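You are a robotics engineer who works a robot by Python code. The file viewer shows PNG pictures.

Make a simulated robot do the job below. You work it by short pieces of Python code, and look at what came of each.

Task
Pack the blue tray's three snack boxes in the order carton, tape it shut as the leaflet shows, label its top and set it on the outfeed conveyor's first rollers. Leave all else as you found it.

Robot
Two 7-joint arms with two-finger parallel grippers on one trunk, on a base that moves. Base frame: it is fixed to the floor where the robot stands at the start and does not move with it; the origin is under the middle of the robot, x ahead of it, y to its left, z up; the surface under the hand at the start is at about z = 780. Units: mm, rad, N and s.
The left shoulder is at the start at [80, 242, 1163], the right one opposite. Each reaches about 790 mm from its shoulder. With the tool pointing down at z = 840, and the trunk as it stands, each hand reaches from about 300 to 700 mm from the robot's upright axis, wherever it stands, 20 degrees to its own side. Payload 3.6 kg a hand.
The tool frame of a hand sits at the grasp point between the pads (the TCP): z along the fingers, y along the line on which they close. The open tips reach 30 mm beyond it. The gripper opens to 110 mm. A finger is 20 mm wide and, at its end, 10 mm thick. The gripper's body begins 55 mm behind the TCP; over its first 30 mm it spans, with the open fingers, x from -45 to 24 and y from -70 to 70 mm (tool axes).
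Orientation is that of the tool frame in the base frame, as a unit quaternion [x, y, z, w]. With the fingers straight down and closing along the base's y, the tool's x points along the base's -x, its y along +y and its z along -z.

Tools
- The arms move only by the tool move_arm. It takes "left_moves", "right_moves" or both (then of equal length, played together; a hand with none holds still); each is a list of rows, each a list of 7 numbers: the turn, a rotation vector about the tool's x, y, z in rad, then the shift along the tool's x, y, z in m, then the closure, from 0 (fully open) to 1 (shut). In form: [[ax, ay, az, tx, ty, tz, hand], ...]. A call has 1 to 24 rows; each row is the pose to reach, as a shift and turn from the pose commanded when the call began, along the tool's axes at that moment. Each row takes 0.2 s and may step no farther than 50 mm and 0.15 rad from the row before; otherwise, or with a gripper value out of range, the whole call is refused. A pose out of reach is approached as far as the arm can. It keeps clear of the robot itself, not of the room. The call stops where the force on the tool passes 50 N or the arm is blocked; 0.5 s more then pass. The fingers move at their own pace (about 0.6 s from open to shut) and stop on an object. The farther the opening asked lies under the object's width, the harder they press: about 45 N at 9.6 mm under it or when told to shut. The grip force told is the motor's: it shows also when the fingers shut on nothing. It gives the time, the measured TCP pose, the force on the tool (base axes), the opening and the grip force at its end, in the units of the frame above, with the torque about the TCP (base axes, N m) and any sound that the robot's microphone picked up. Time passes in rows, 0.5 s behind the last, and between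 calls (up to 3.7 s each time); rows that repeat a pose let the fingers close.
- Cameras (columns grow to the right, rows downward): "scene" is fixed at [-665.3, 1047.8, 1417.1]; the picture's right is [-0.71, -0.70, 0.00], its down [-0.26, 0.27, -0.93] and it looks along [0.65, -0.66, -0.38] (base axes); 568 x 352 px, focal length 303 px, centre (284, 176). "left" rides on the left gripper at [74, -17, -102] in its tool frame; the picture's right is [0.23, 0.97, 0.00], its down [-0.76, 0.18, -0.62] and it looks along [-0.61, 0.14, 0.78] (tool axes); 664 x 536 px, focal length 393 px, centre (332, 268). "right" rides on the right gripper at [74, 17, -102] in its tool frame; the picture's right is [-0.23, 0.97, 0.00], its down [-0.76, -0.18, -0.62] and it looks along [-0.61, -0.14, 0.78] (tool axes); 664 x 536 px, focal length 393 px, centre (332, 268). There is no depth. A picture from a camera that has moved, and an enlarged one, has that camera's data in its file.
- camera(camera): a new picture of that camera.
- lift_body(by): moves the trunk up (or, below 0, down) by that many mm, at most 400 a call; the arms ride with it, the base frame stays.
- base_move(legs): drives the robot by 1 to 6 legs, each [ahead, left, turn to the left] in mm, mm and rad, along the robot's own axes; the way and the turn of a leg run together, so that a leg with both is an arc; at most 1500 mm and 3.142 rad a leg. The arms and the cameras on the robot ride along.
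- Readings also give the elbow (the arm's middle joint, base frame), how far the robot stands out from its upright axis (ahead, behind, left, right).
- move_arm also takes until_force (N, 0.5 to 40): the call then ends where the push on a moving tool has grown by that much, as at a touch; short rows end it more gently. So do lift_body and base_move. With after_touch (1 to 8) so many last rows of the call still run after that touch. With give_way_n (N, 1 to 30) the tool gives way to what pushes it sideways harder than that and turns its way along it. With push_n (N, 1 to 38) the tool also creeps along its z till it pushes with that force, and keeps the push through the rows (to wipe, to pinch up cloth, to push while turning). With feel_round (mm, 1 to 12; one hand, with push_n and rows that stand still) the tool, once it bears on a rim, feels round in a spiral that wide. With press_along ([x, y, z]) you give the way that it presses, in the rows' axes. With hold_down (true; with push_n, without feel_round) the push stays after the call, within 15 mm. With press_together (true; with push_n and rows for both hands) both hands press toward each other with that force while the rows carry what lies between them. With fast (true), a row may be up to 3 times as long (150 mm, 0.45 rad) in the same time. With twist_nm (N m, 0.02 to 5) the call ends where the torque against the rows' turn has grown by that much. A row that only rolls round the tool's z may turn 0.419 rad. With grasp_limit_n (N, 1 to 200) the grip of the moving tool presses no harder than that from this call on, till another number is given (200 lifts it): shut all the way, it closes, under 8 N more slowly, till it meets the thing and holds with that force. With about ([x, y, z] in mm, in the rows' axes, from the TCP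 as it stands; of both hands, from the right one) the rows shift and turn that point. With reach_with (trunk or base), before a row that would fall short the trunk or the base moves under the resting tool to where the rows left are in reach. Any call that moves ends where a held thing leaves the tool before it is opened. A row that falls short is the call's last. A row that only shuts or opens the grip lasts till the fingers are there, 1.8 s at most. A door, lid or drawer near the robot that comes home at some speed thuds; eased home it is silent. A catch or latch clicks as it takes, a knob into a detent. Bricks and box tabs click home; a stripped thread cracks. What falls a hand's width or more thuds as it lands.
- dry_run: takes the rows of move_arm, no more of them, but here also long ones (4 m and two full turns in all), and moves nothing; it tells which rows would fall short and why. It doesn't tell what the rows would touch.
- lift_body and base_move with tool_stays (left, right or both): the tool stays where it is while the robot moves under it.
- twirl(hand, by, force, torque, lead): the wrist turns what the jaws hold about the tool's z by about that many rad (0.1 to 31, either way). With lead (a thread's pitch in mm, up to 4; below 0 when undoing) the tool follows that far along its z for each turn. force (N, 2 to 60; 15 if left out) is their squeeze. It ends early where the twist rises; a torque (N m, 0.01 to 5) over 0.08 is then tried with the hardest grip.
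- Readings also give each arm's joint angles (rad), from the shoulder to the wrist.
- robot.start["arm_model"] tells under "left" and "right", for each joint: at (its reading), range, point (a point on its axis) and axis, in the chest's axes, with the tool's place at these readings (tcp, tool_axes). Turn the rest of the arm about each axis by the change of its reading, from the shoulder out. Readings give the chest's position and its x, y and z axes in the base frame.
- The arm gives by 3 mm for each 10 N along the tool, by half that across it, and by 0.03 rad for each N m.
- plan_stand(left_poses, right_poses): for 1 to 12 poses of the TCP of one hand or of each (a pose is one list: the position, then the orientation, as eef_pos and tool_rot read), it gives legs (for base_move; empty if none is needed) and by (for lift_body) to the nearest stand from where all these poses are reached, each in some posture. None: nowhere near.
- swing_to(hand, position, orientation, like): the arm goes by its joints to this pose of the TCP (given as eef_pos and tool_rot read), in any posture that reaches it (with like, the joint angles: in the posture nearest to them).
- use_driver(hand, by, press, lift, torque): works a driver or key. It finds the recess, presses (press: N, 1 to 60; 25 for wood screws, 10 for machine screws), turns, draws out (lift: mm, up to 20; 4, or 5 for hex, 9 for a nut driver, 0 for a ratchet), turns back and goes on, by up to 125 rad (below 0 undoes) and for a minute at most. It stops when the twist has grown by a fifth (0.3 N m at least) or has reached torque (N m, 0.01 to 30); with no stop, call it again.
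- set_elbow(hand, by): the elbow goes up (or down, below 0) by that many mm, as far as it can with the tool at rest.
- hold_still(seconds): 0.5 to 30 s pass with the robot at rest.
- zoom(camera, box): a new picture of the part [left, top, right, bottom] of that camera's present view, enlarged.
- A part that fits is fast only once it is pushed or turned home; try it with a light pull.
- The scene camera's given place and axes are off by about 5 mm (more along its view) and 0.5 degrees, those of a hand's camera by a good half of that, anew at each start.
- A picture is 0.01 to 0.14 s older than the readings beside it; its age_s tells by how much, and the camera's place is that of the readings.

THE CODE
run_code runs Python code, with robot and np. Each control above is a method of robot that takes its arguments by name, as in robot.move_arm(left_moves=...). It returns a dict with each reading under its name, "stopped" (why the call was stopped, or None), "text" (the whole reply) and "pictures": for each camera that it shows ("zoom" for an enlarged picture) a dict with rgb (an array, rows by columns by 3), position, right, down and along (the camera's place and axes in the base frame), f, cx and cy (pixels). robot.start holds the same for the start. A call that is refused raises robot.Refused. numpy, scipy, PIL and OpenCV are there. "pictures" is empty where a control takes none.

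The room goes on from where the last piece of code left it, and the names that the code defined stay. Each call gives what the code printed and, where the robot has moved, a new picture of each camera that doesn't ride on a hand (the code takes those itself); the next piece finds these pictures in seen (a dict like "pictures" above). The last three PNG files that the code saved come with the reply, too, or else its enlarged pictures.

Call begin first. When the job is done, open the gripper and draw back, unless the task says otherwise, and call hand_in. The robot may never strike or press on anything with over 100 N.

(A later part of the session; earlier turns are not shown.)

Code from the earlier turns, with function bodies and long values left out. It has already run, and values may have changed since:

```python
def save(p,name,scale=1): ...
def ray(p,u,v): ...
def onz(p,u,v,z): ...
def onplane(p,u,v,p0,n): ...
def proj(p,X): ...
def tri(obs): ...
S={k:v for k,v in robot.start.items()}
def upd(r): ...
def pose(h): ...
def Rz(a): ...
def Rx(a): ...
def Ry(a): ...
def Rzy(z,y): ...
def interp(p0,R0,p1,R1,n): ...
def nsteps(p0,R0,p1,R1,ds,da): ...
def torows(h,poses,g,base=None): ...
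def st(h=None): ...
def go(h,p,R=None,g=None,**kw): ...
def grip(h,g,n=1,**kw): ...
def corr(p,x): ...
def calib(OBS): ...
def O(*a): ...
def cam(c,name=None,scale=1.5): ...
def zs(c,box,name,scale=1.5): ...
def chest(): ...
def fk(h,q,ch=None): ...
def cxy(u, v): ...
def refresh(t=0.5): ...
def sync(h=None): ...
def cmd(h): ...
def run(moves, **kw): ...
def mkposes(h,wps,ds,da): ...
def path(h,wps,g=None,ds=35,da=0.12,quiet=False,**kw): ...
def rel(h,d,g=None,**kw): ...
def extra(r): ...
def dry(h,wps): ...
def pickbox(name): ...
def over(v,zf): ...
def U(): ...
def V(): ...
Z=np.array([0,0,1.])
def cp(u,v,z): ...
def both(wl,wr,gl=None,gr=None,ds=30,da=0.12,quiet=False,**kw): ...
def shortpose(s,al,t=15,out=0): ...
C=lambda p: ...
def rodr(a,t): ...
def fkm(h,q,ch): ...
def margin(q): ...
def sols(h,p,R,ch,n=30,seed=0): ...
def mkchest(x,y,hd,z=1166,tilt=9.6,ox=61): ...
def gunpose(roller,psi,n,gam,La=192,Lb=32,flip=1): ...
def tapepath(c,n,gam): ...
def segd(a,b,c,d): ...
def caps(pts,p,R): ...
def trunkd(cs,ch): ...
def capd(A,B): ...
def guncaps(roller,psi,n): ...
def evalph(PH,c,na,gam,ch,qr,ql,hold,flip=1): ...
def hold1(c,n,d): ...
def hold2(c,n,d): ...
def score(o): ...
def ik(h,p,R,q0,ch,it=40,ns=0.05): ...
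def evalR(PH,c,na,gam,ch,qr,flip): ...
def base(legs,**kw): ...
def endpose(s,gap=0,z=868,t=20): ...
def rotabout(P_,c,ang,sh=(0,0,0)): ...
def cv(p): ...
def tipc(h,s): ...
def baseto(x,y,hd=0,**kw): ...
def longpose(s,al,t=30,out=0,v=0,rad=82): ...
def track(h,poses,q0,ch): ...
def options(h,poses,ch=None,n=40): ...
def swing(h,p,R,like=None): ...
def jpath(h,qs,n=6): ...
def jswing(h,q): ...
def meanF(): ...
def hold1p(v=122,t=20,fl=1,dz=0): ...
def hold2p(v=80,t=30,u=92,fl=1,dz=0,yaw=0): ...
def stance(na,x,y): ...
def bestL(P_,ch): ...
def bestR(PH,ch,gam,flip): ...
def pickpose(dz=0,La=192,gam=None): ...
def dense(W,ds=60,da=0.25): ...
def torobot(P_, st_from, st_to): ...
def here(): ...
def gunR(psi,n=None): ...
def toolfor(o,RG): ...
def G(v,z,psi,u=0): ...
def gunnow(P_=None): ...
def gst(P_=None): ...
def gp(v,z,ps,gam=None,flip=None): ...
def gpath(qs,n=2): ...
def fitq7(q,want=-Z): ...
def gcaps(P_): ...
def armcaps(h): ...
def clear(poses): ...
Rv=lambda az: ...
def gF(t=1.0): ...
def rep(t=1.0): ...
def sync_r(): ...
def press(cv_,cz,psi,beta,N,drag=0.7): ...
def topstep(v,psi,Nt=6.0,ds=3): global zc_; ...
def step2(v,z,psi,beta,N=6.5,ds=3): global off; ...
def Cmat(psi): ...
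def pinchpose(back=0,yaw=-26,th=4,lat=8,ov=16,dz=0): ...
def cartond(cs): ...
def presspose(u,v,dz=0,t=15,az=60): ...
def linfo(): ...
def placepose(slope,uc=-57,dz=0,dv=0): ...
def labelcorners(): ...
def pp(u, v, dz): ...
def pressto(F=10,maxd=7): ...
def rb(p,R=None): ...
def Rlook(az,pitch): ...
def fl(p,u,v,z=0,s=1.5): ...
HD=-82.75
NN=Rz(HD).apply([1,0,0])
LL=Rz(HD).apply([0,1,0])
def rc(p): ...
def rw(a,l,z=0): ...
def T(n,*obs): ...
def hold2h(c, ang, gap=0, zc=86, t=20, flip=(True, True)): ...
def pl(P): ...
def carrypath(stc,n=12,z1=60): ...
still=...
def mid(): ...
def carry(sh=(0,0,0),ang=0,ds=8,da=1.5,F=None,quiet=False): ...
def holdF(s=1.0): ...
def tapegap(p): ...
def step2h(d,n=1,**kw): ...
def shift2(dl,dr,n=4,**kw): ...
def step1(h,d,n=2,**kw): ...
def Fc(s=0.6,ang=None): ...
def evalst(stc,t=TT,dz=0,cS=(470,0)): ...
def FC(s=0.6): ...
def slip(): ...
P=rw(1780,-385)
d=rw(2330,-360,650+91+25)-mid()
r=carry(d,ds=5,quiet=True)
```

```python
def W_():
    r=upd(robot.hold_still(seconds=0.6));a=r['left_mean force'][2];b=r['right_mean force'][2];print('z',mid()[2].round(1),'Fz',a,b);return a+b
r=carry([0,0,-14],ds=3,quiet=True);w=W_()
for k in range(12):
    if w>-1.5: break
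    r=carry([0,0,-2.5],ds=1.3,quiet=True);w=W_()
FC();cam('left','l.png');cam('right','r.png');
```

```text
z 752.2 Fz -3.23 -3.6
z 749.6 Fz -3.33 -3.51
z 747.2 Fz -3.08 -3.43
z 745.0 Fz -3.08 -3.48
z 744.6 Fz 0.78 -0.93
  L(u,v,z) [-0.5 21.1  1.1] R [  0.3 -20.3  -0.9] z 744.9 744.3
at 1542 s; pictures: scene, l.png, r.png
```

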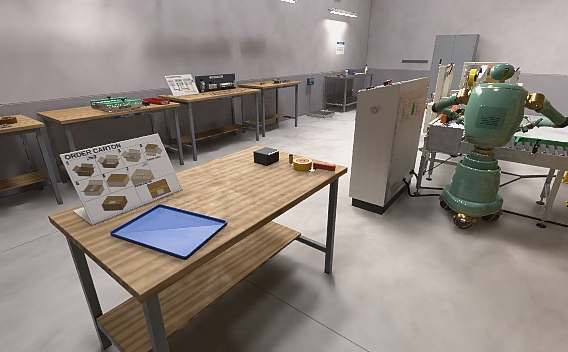

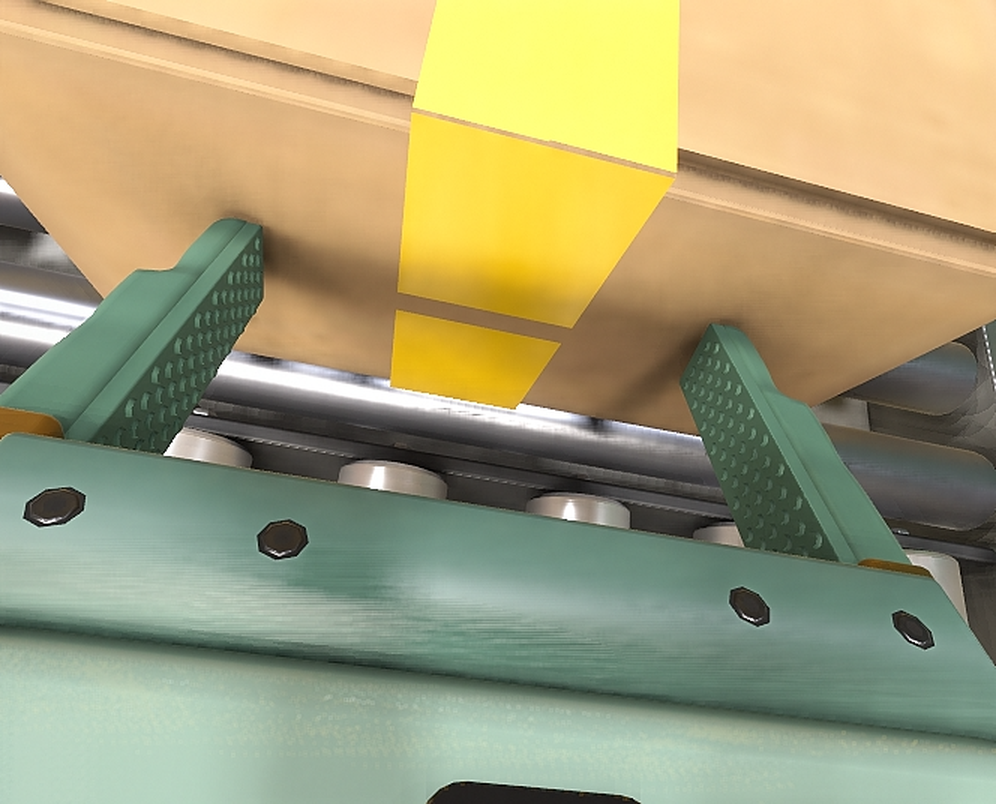

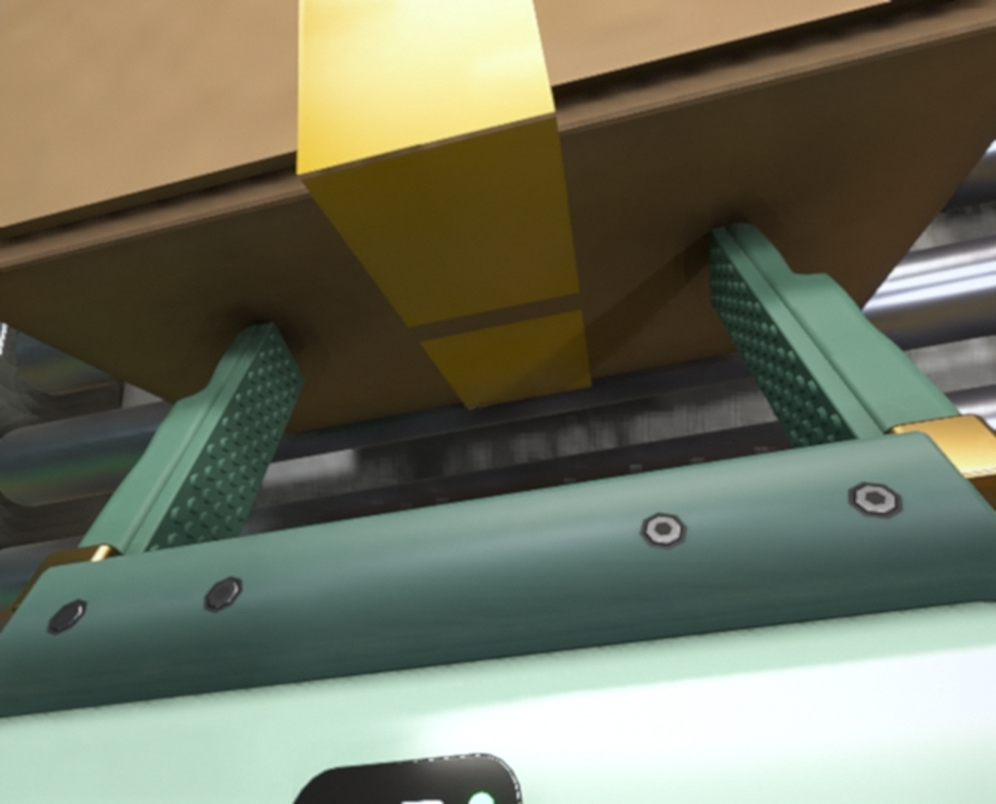

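```python
r=upd(robot.move_arm(left_moves=still,right_moves=still,push_n=4,press_together=True));extra(r);sync();FC()
shift2(LL*5,-LL*5,n=10);FC()
shift2(LL*17,-LL*17,n=6);FC()
a20=cam('left','l0.png');upd(robot.hold_still(seconds=4));a21=cam('left','l.png');b21=cam('right','r.png')
print(np.abs(a20['rgb'].astype(int)-a21['rgb']).mean(),rc(S['left_elbow']),rc(S['right_elbow']))
```

```text
L(u,v,z) [ 0.5  4.4 -0.2] R [ 0.8 -4.1 -1. ] z 745.2 744.0
  L(u,v,z) [0.  0.3 0.1] R [-0.1 -0.3  0. ] z 745.7 744.2
  L(u,v,z) [0.  0.1 0.1] R [-0.2  0.6 -0.1] z 743.3 743.5
2.7534335101600433 [2064.3   87.2  922.5] [2067.2 -840.4  910.8]
at 1559 s; pictures: scene, l0.png, l.png, r.png
```

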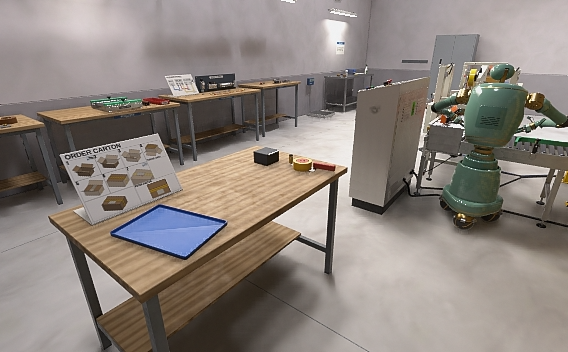

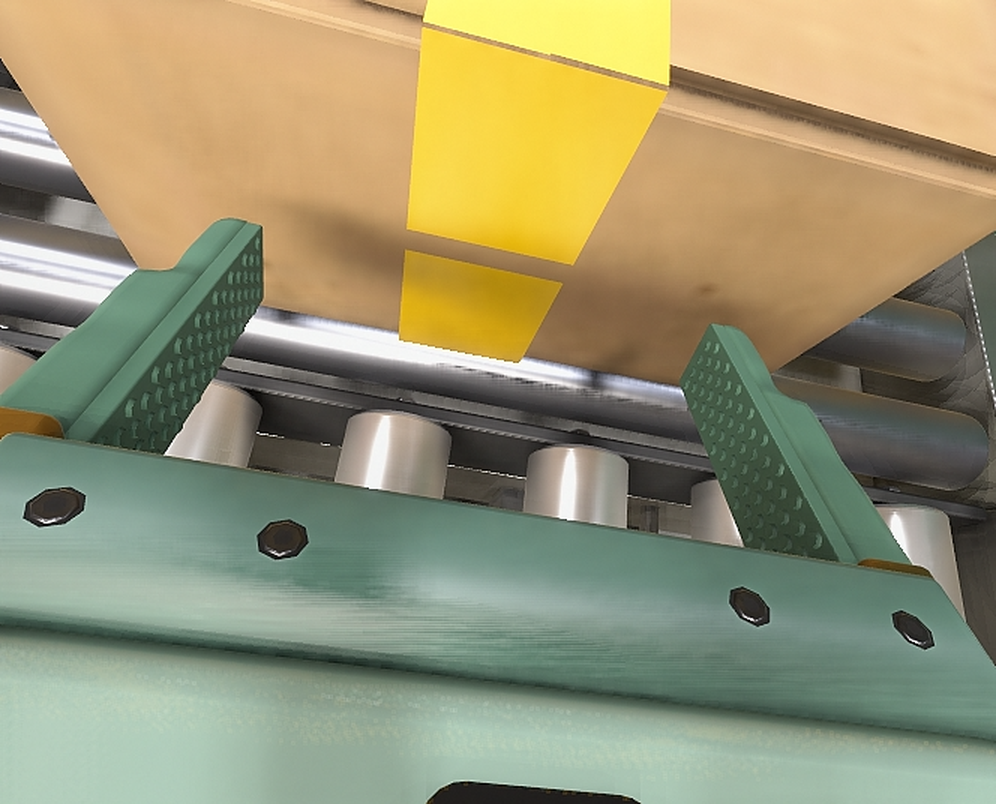

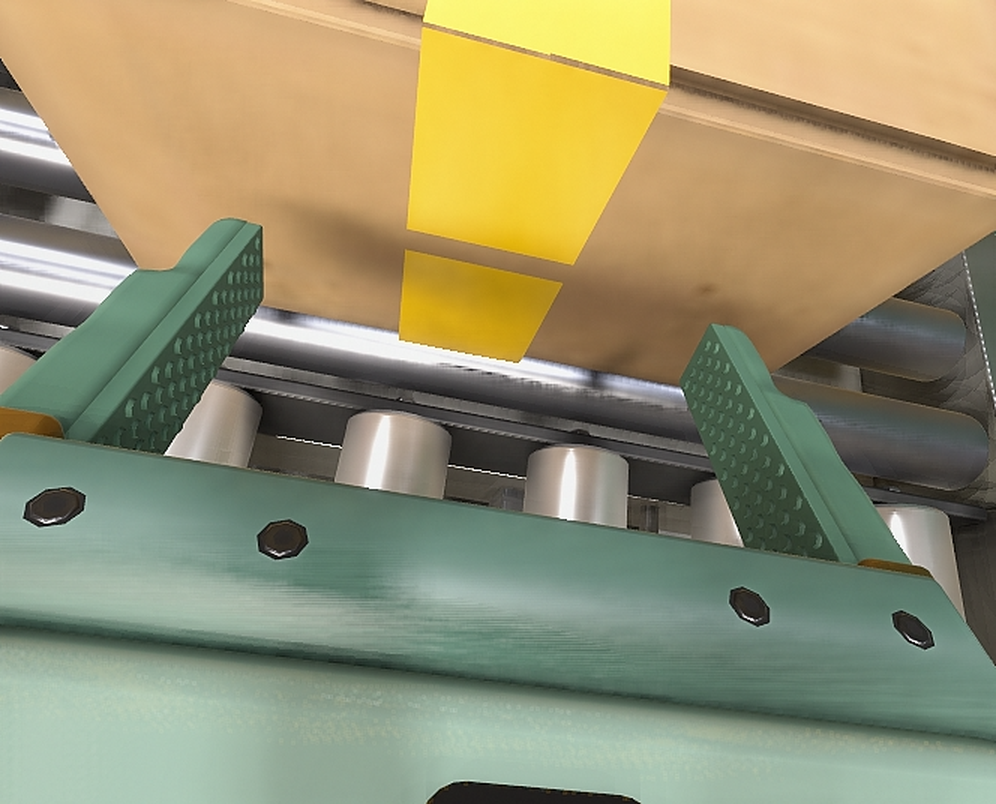

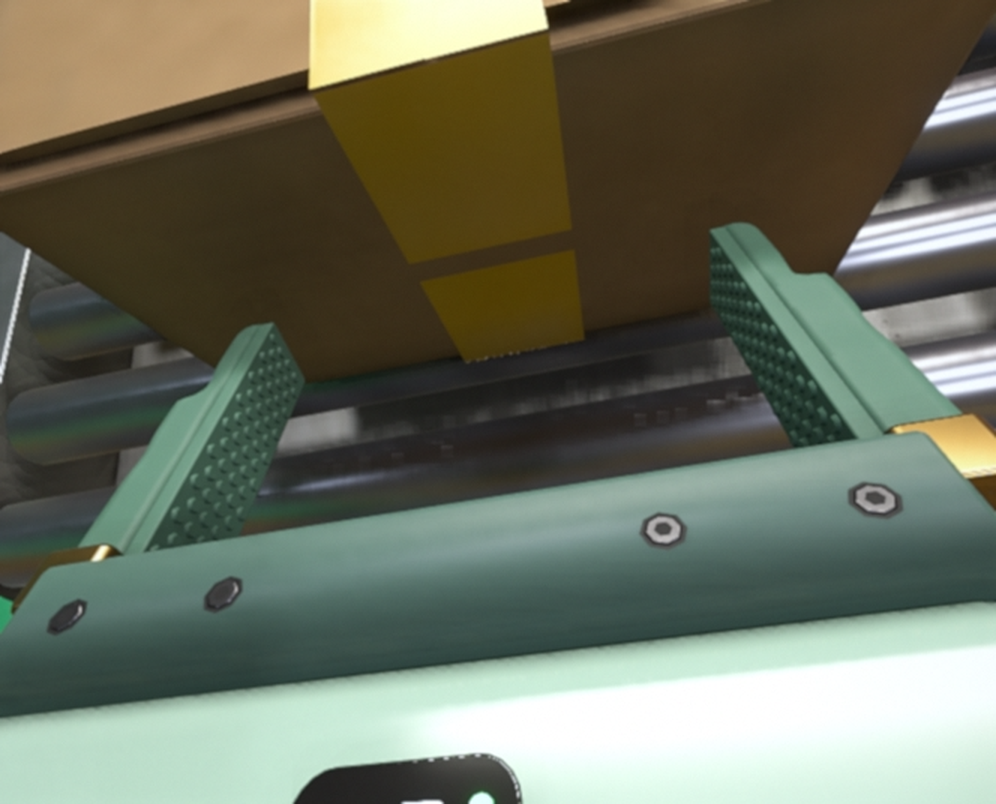

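```python
r=both([(cmd('left')[0]+LL*8+Z*140,None)],[(cmd('right')[0]-LL*8+Z*140,None)],ds=15);print(r['bad'])
r=upd(robot.lift_body(by=230));extra(r);sync();print(r['stopped'],rc(mid()),rc(S['left_elbow']),rc(S['right_elbow']))
a22=cam('left','l.png');b22=cam('right','r.png')
```

```text
left [  153.2 -2328.7   883.4] z [-0.86, -0.11, -0.5] y [-0.12, 0.99, -0.0] F [0.1, -0.5, 0.9] T [-0.02, 0.01, 0.01] w 110.4 gf 0.0
right [ -279.3 -2382.7   884.8] z [0.86, 0.11, -0.5] y [0.13, -0.99, -0.0] F [0.2, -0.2, -0.1] T [0.0, 0.02, 0.02] w 109.5 gf 0.0
False
None [2329.5 -359.9 1114.1] [2044.1   67.7 1212.5] [2049.6 -822.8 1198.9]
at 1568 s; pictures: scene, l.png, r.png
```

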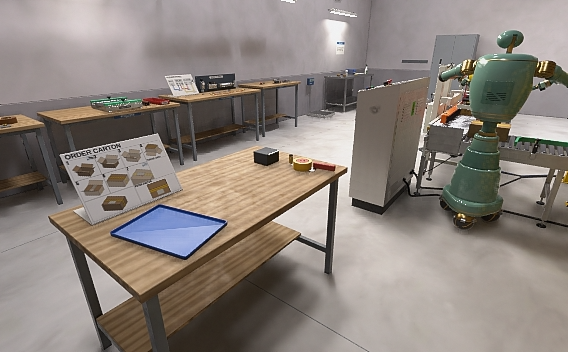

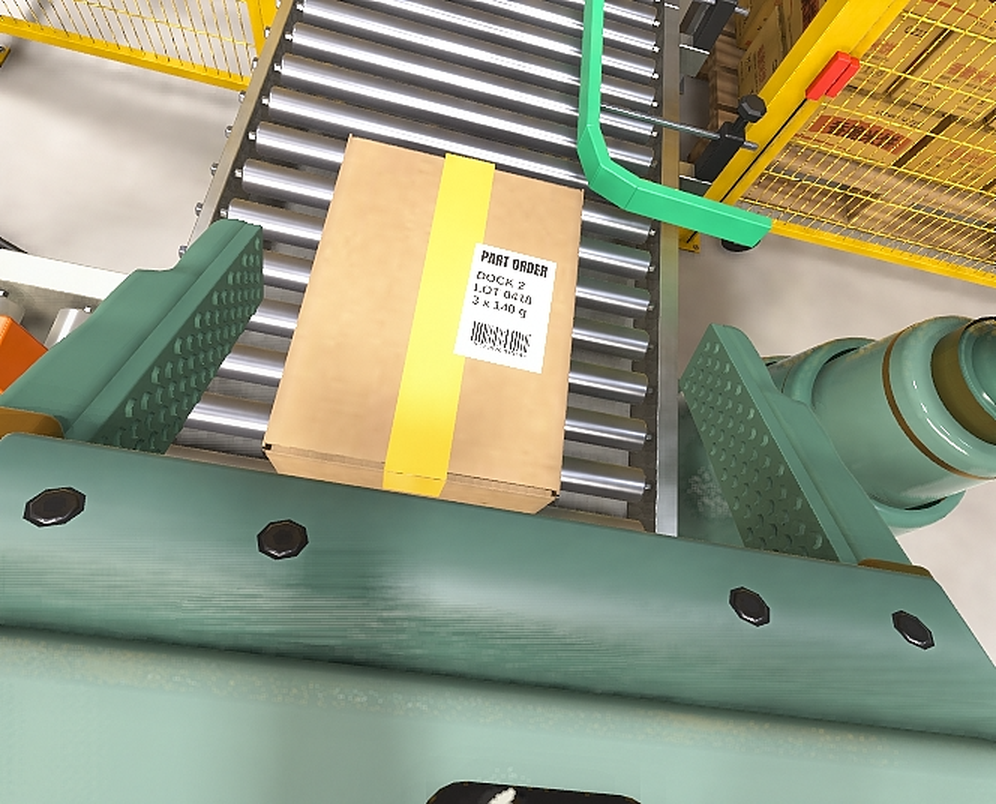

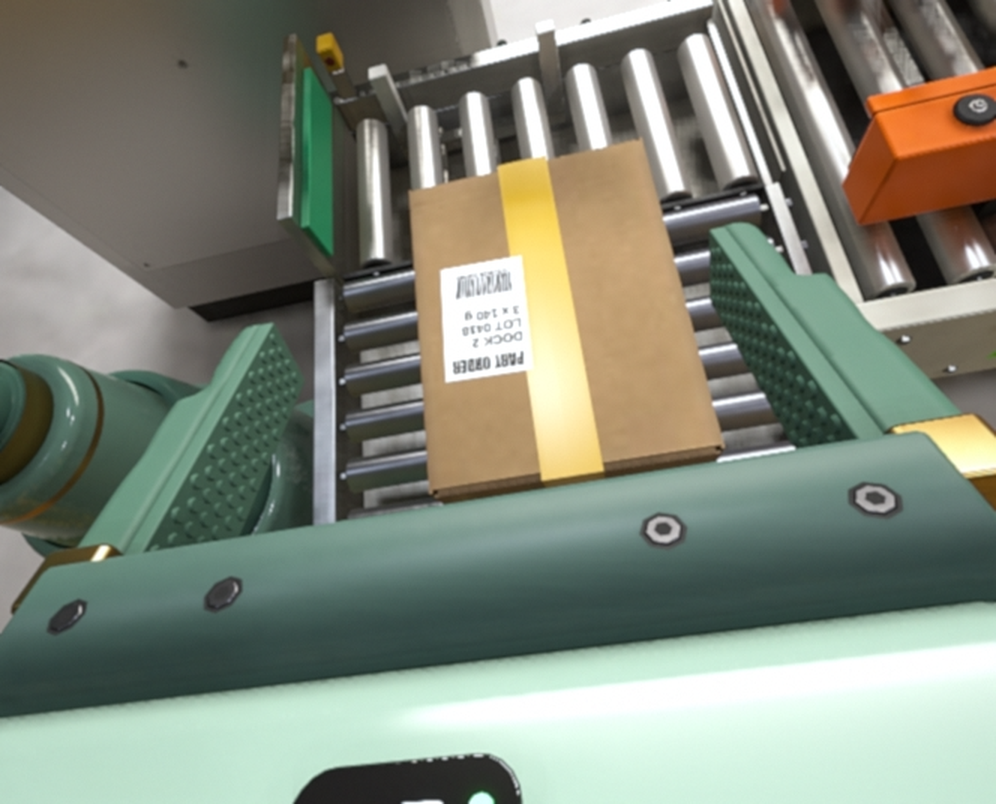

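```python
P=rw(1350,-430);r=baseto(P[0],P[1],HD);print(r['stopped'])
P=rw(250,-420);r=baseto(P[0],P[1],HD);print(r['stopped'],rc([*here()[:2],0]))
r=upd(robot.lift_body(by=-120));sync();st()
zs('scene',[440,90,568,180],'s1.png',scale=1.8)
now=cam('scene')['rgb'];st0=robot.start['pictures']['scene']['rgb']
from PIL import Image
Image.fromarray(np.vstack([st0[110:300,30:400],now[110:300,30:400]]).astype(np.uint8)).resize((1110,1140),Image.LANCZOS).save('cmp.png')
```

```text
base [-258.2, -1384.1, -1.442]
None
base [-380.7, -310.9, -1.455]
None [ 260.4 -416.9    0. ]
left [ -80.9 -824.2  994.9] z [-0.86, -0.1, -0.5] y [-0.11, 0.99, -0.0] F [0.0, -0.2, -0.2] T [0.02, -0.02, -0.05] w 110.4 gf 0.1
right [-513.6 -871.9  994.6] z [0.86, 0.1, -0.5] y [0.11, -0.99, -0.0] F [-0.4, 0.7, 0.8] T [-0.02, 0.04, 0.0] w 109.5 gf 0.0
at 1583 s; pictures: scene, s1.png, cmp.png
```

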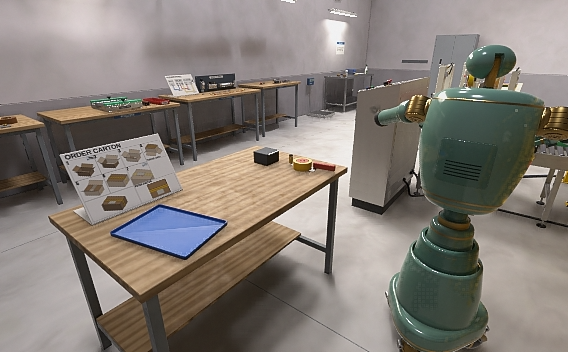

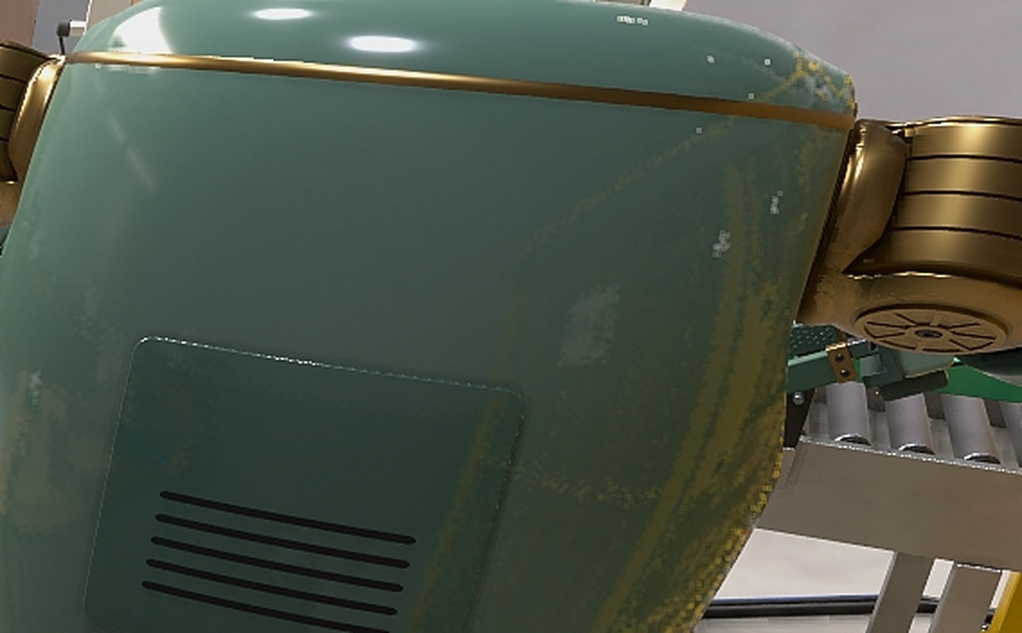

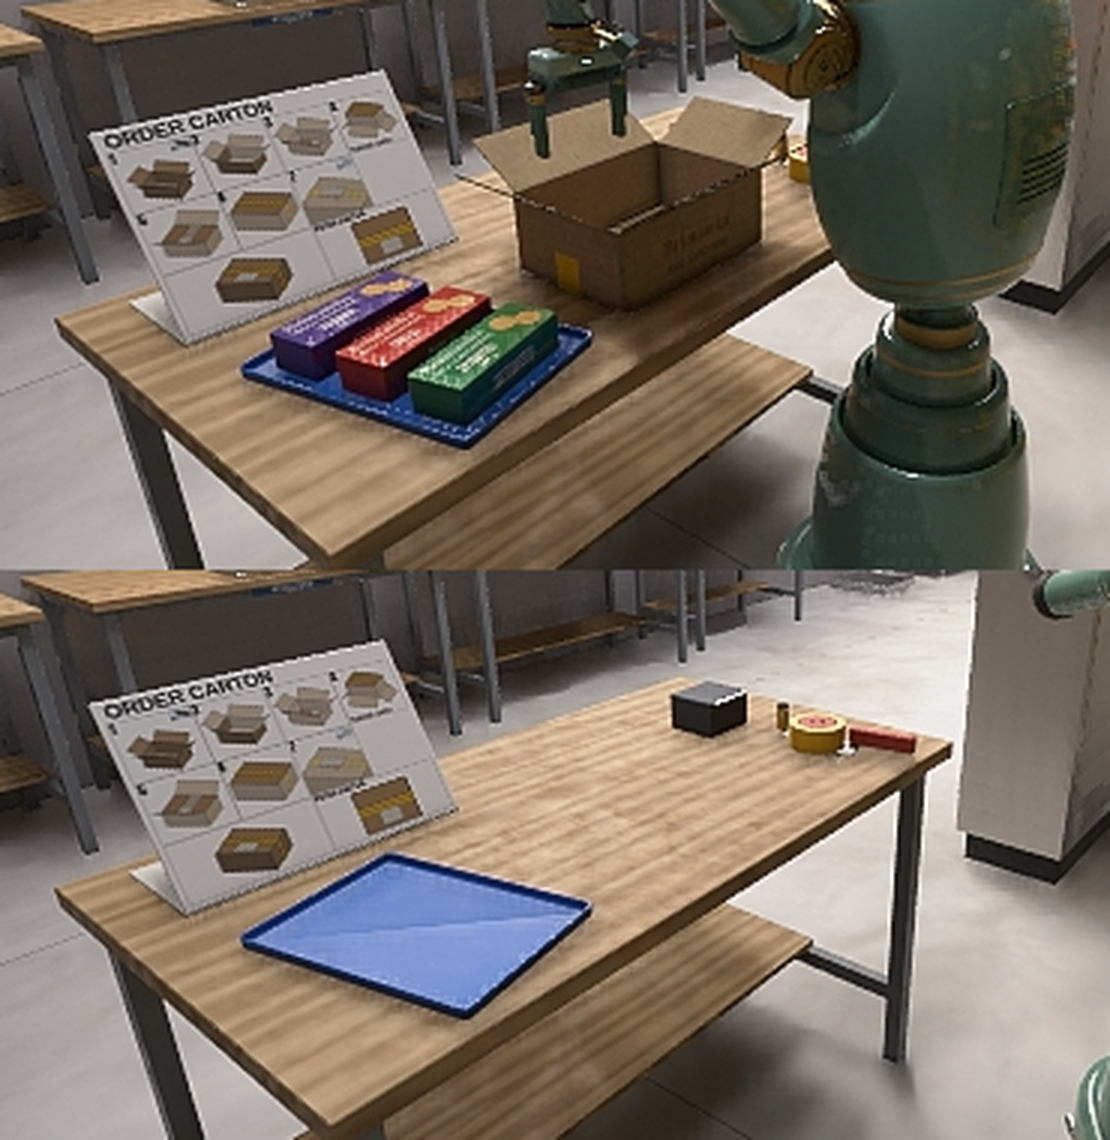

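```python
P=rw(150,-170);r=baseto(P[0],P[1],-45);print(r['stopped']);st()
upd(robot.hold_still(seconds=3))
zs('scene',[450,100,568,175],'s1.png',scale=1.8);
```

```text
base [-151.9, -171.2, -0.786]
None
left [ 403.6 -385.5  995.3] z [-0.61, -0.61, -0.5] y [-0.71, 0.71, -0.0] F [0.3, 0.3, 0.1] T [0.03, 0.04, -0.01] w 110.4 gf 0.0
right [  95.3 -691.5  994.2] z [0.61, 0.61, -0.5] y [0.71, -0.71, -0.0] F [0.9, 0.0, -0.4] T [0.01, -0.06, 0.01] w 109.5 gf 0.2
at 1591 s; pictures: scene, s1.png
```

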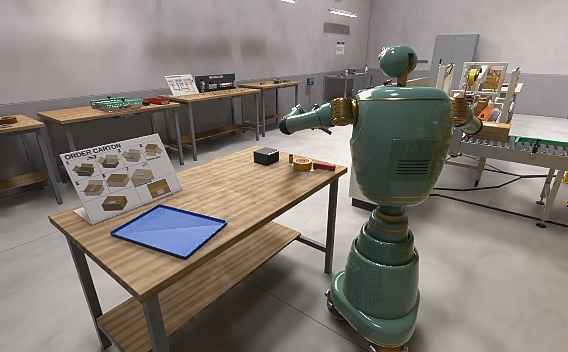

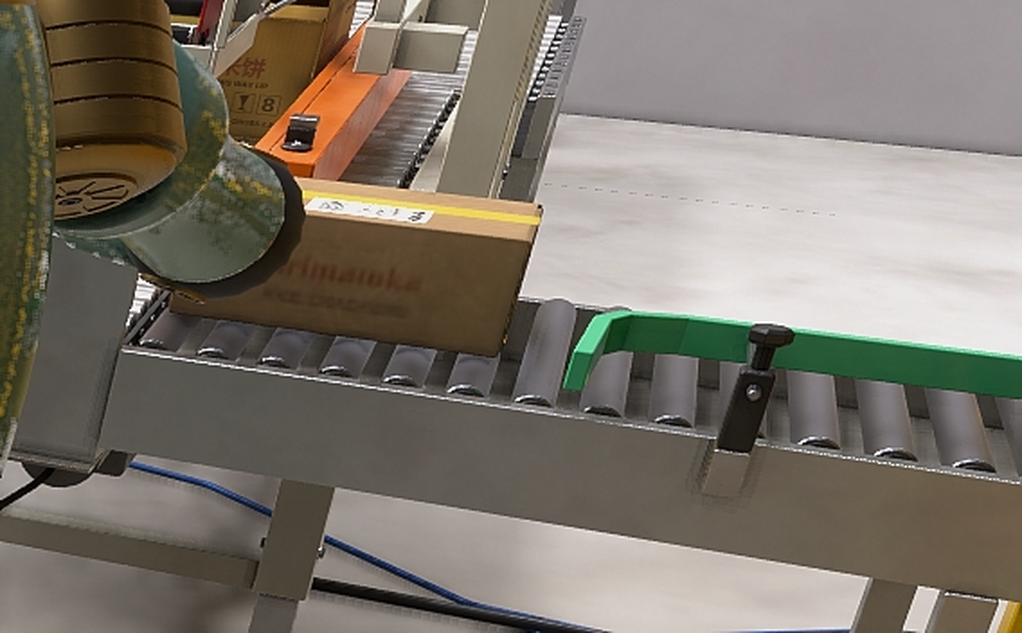

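Request:
hand_in()

```text
Handed in.
```

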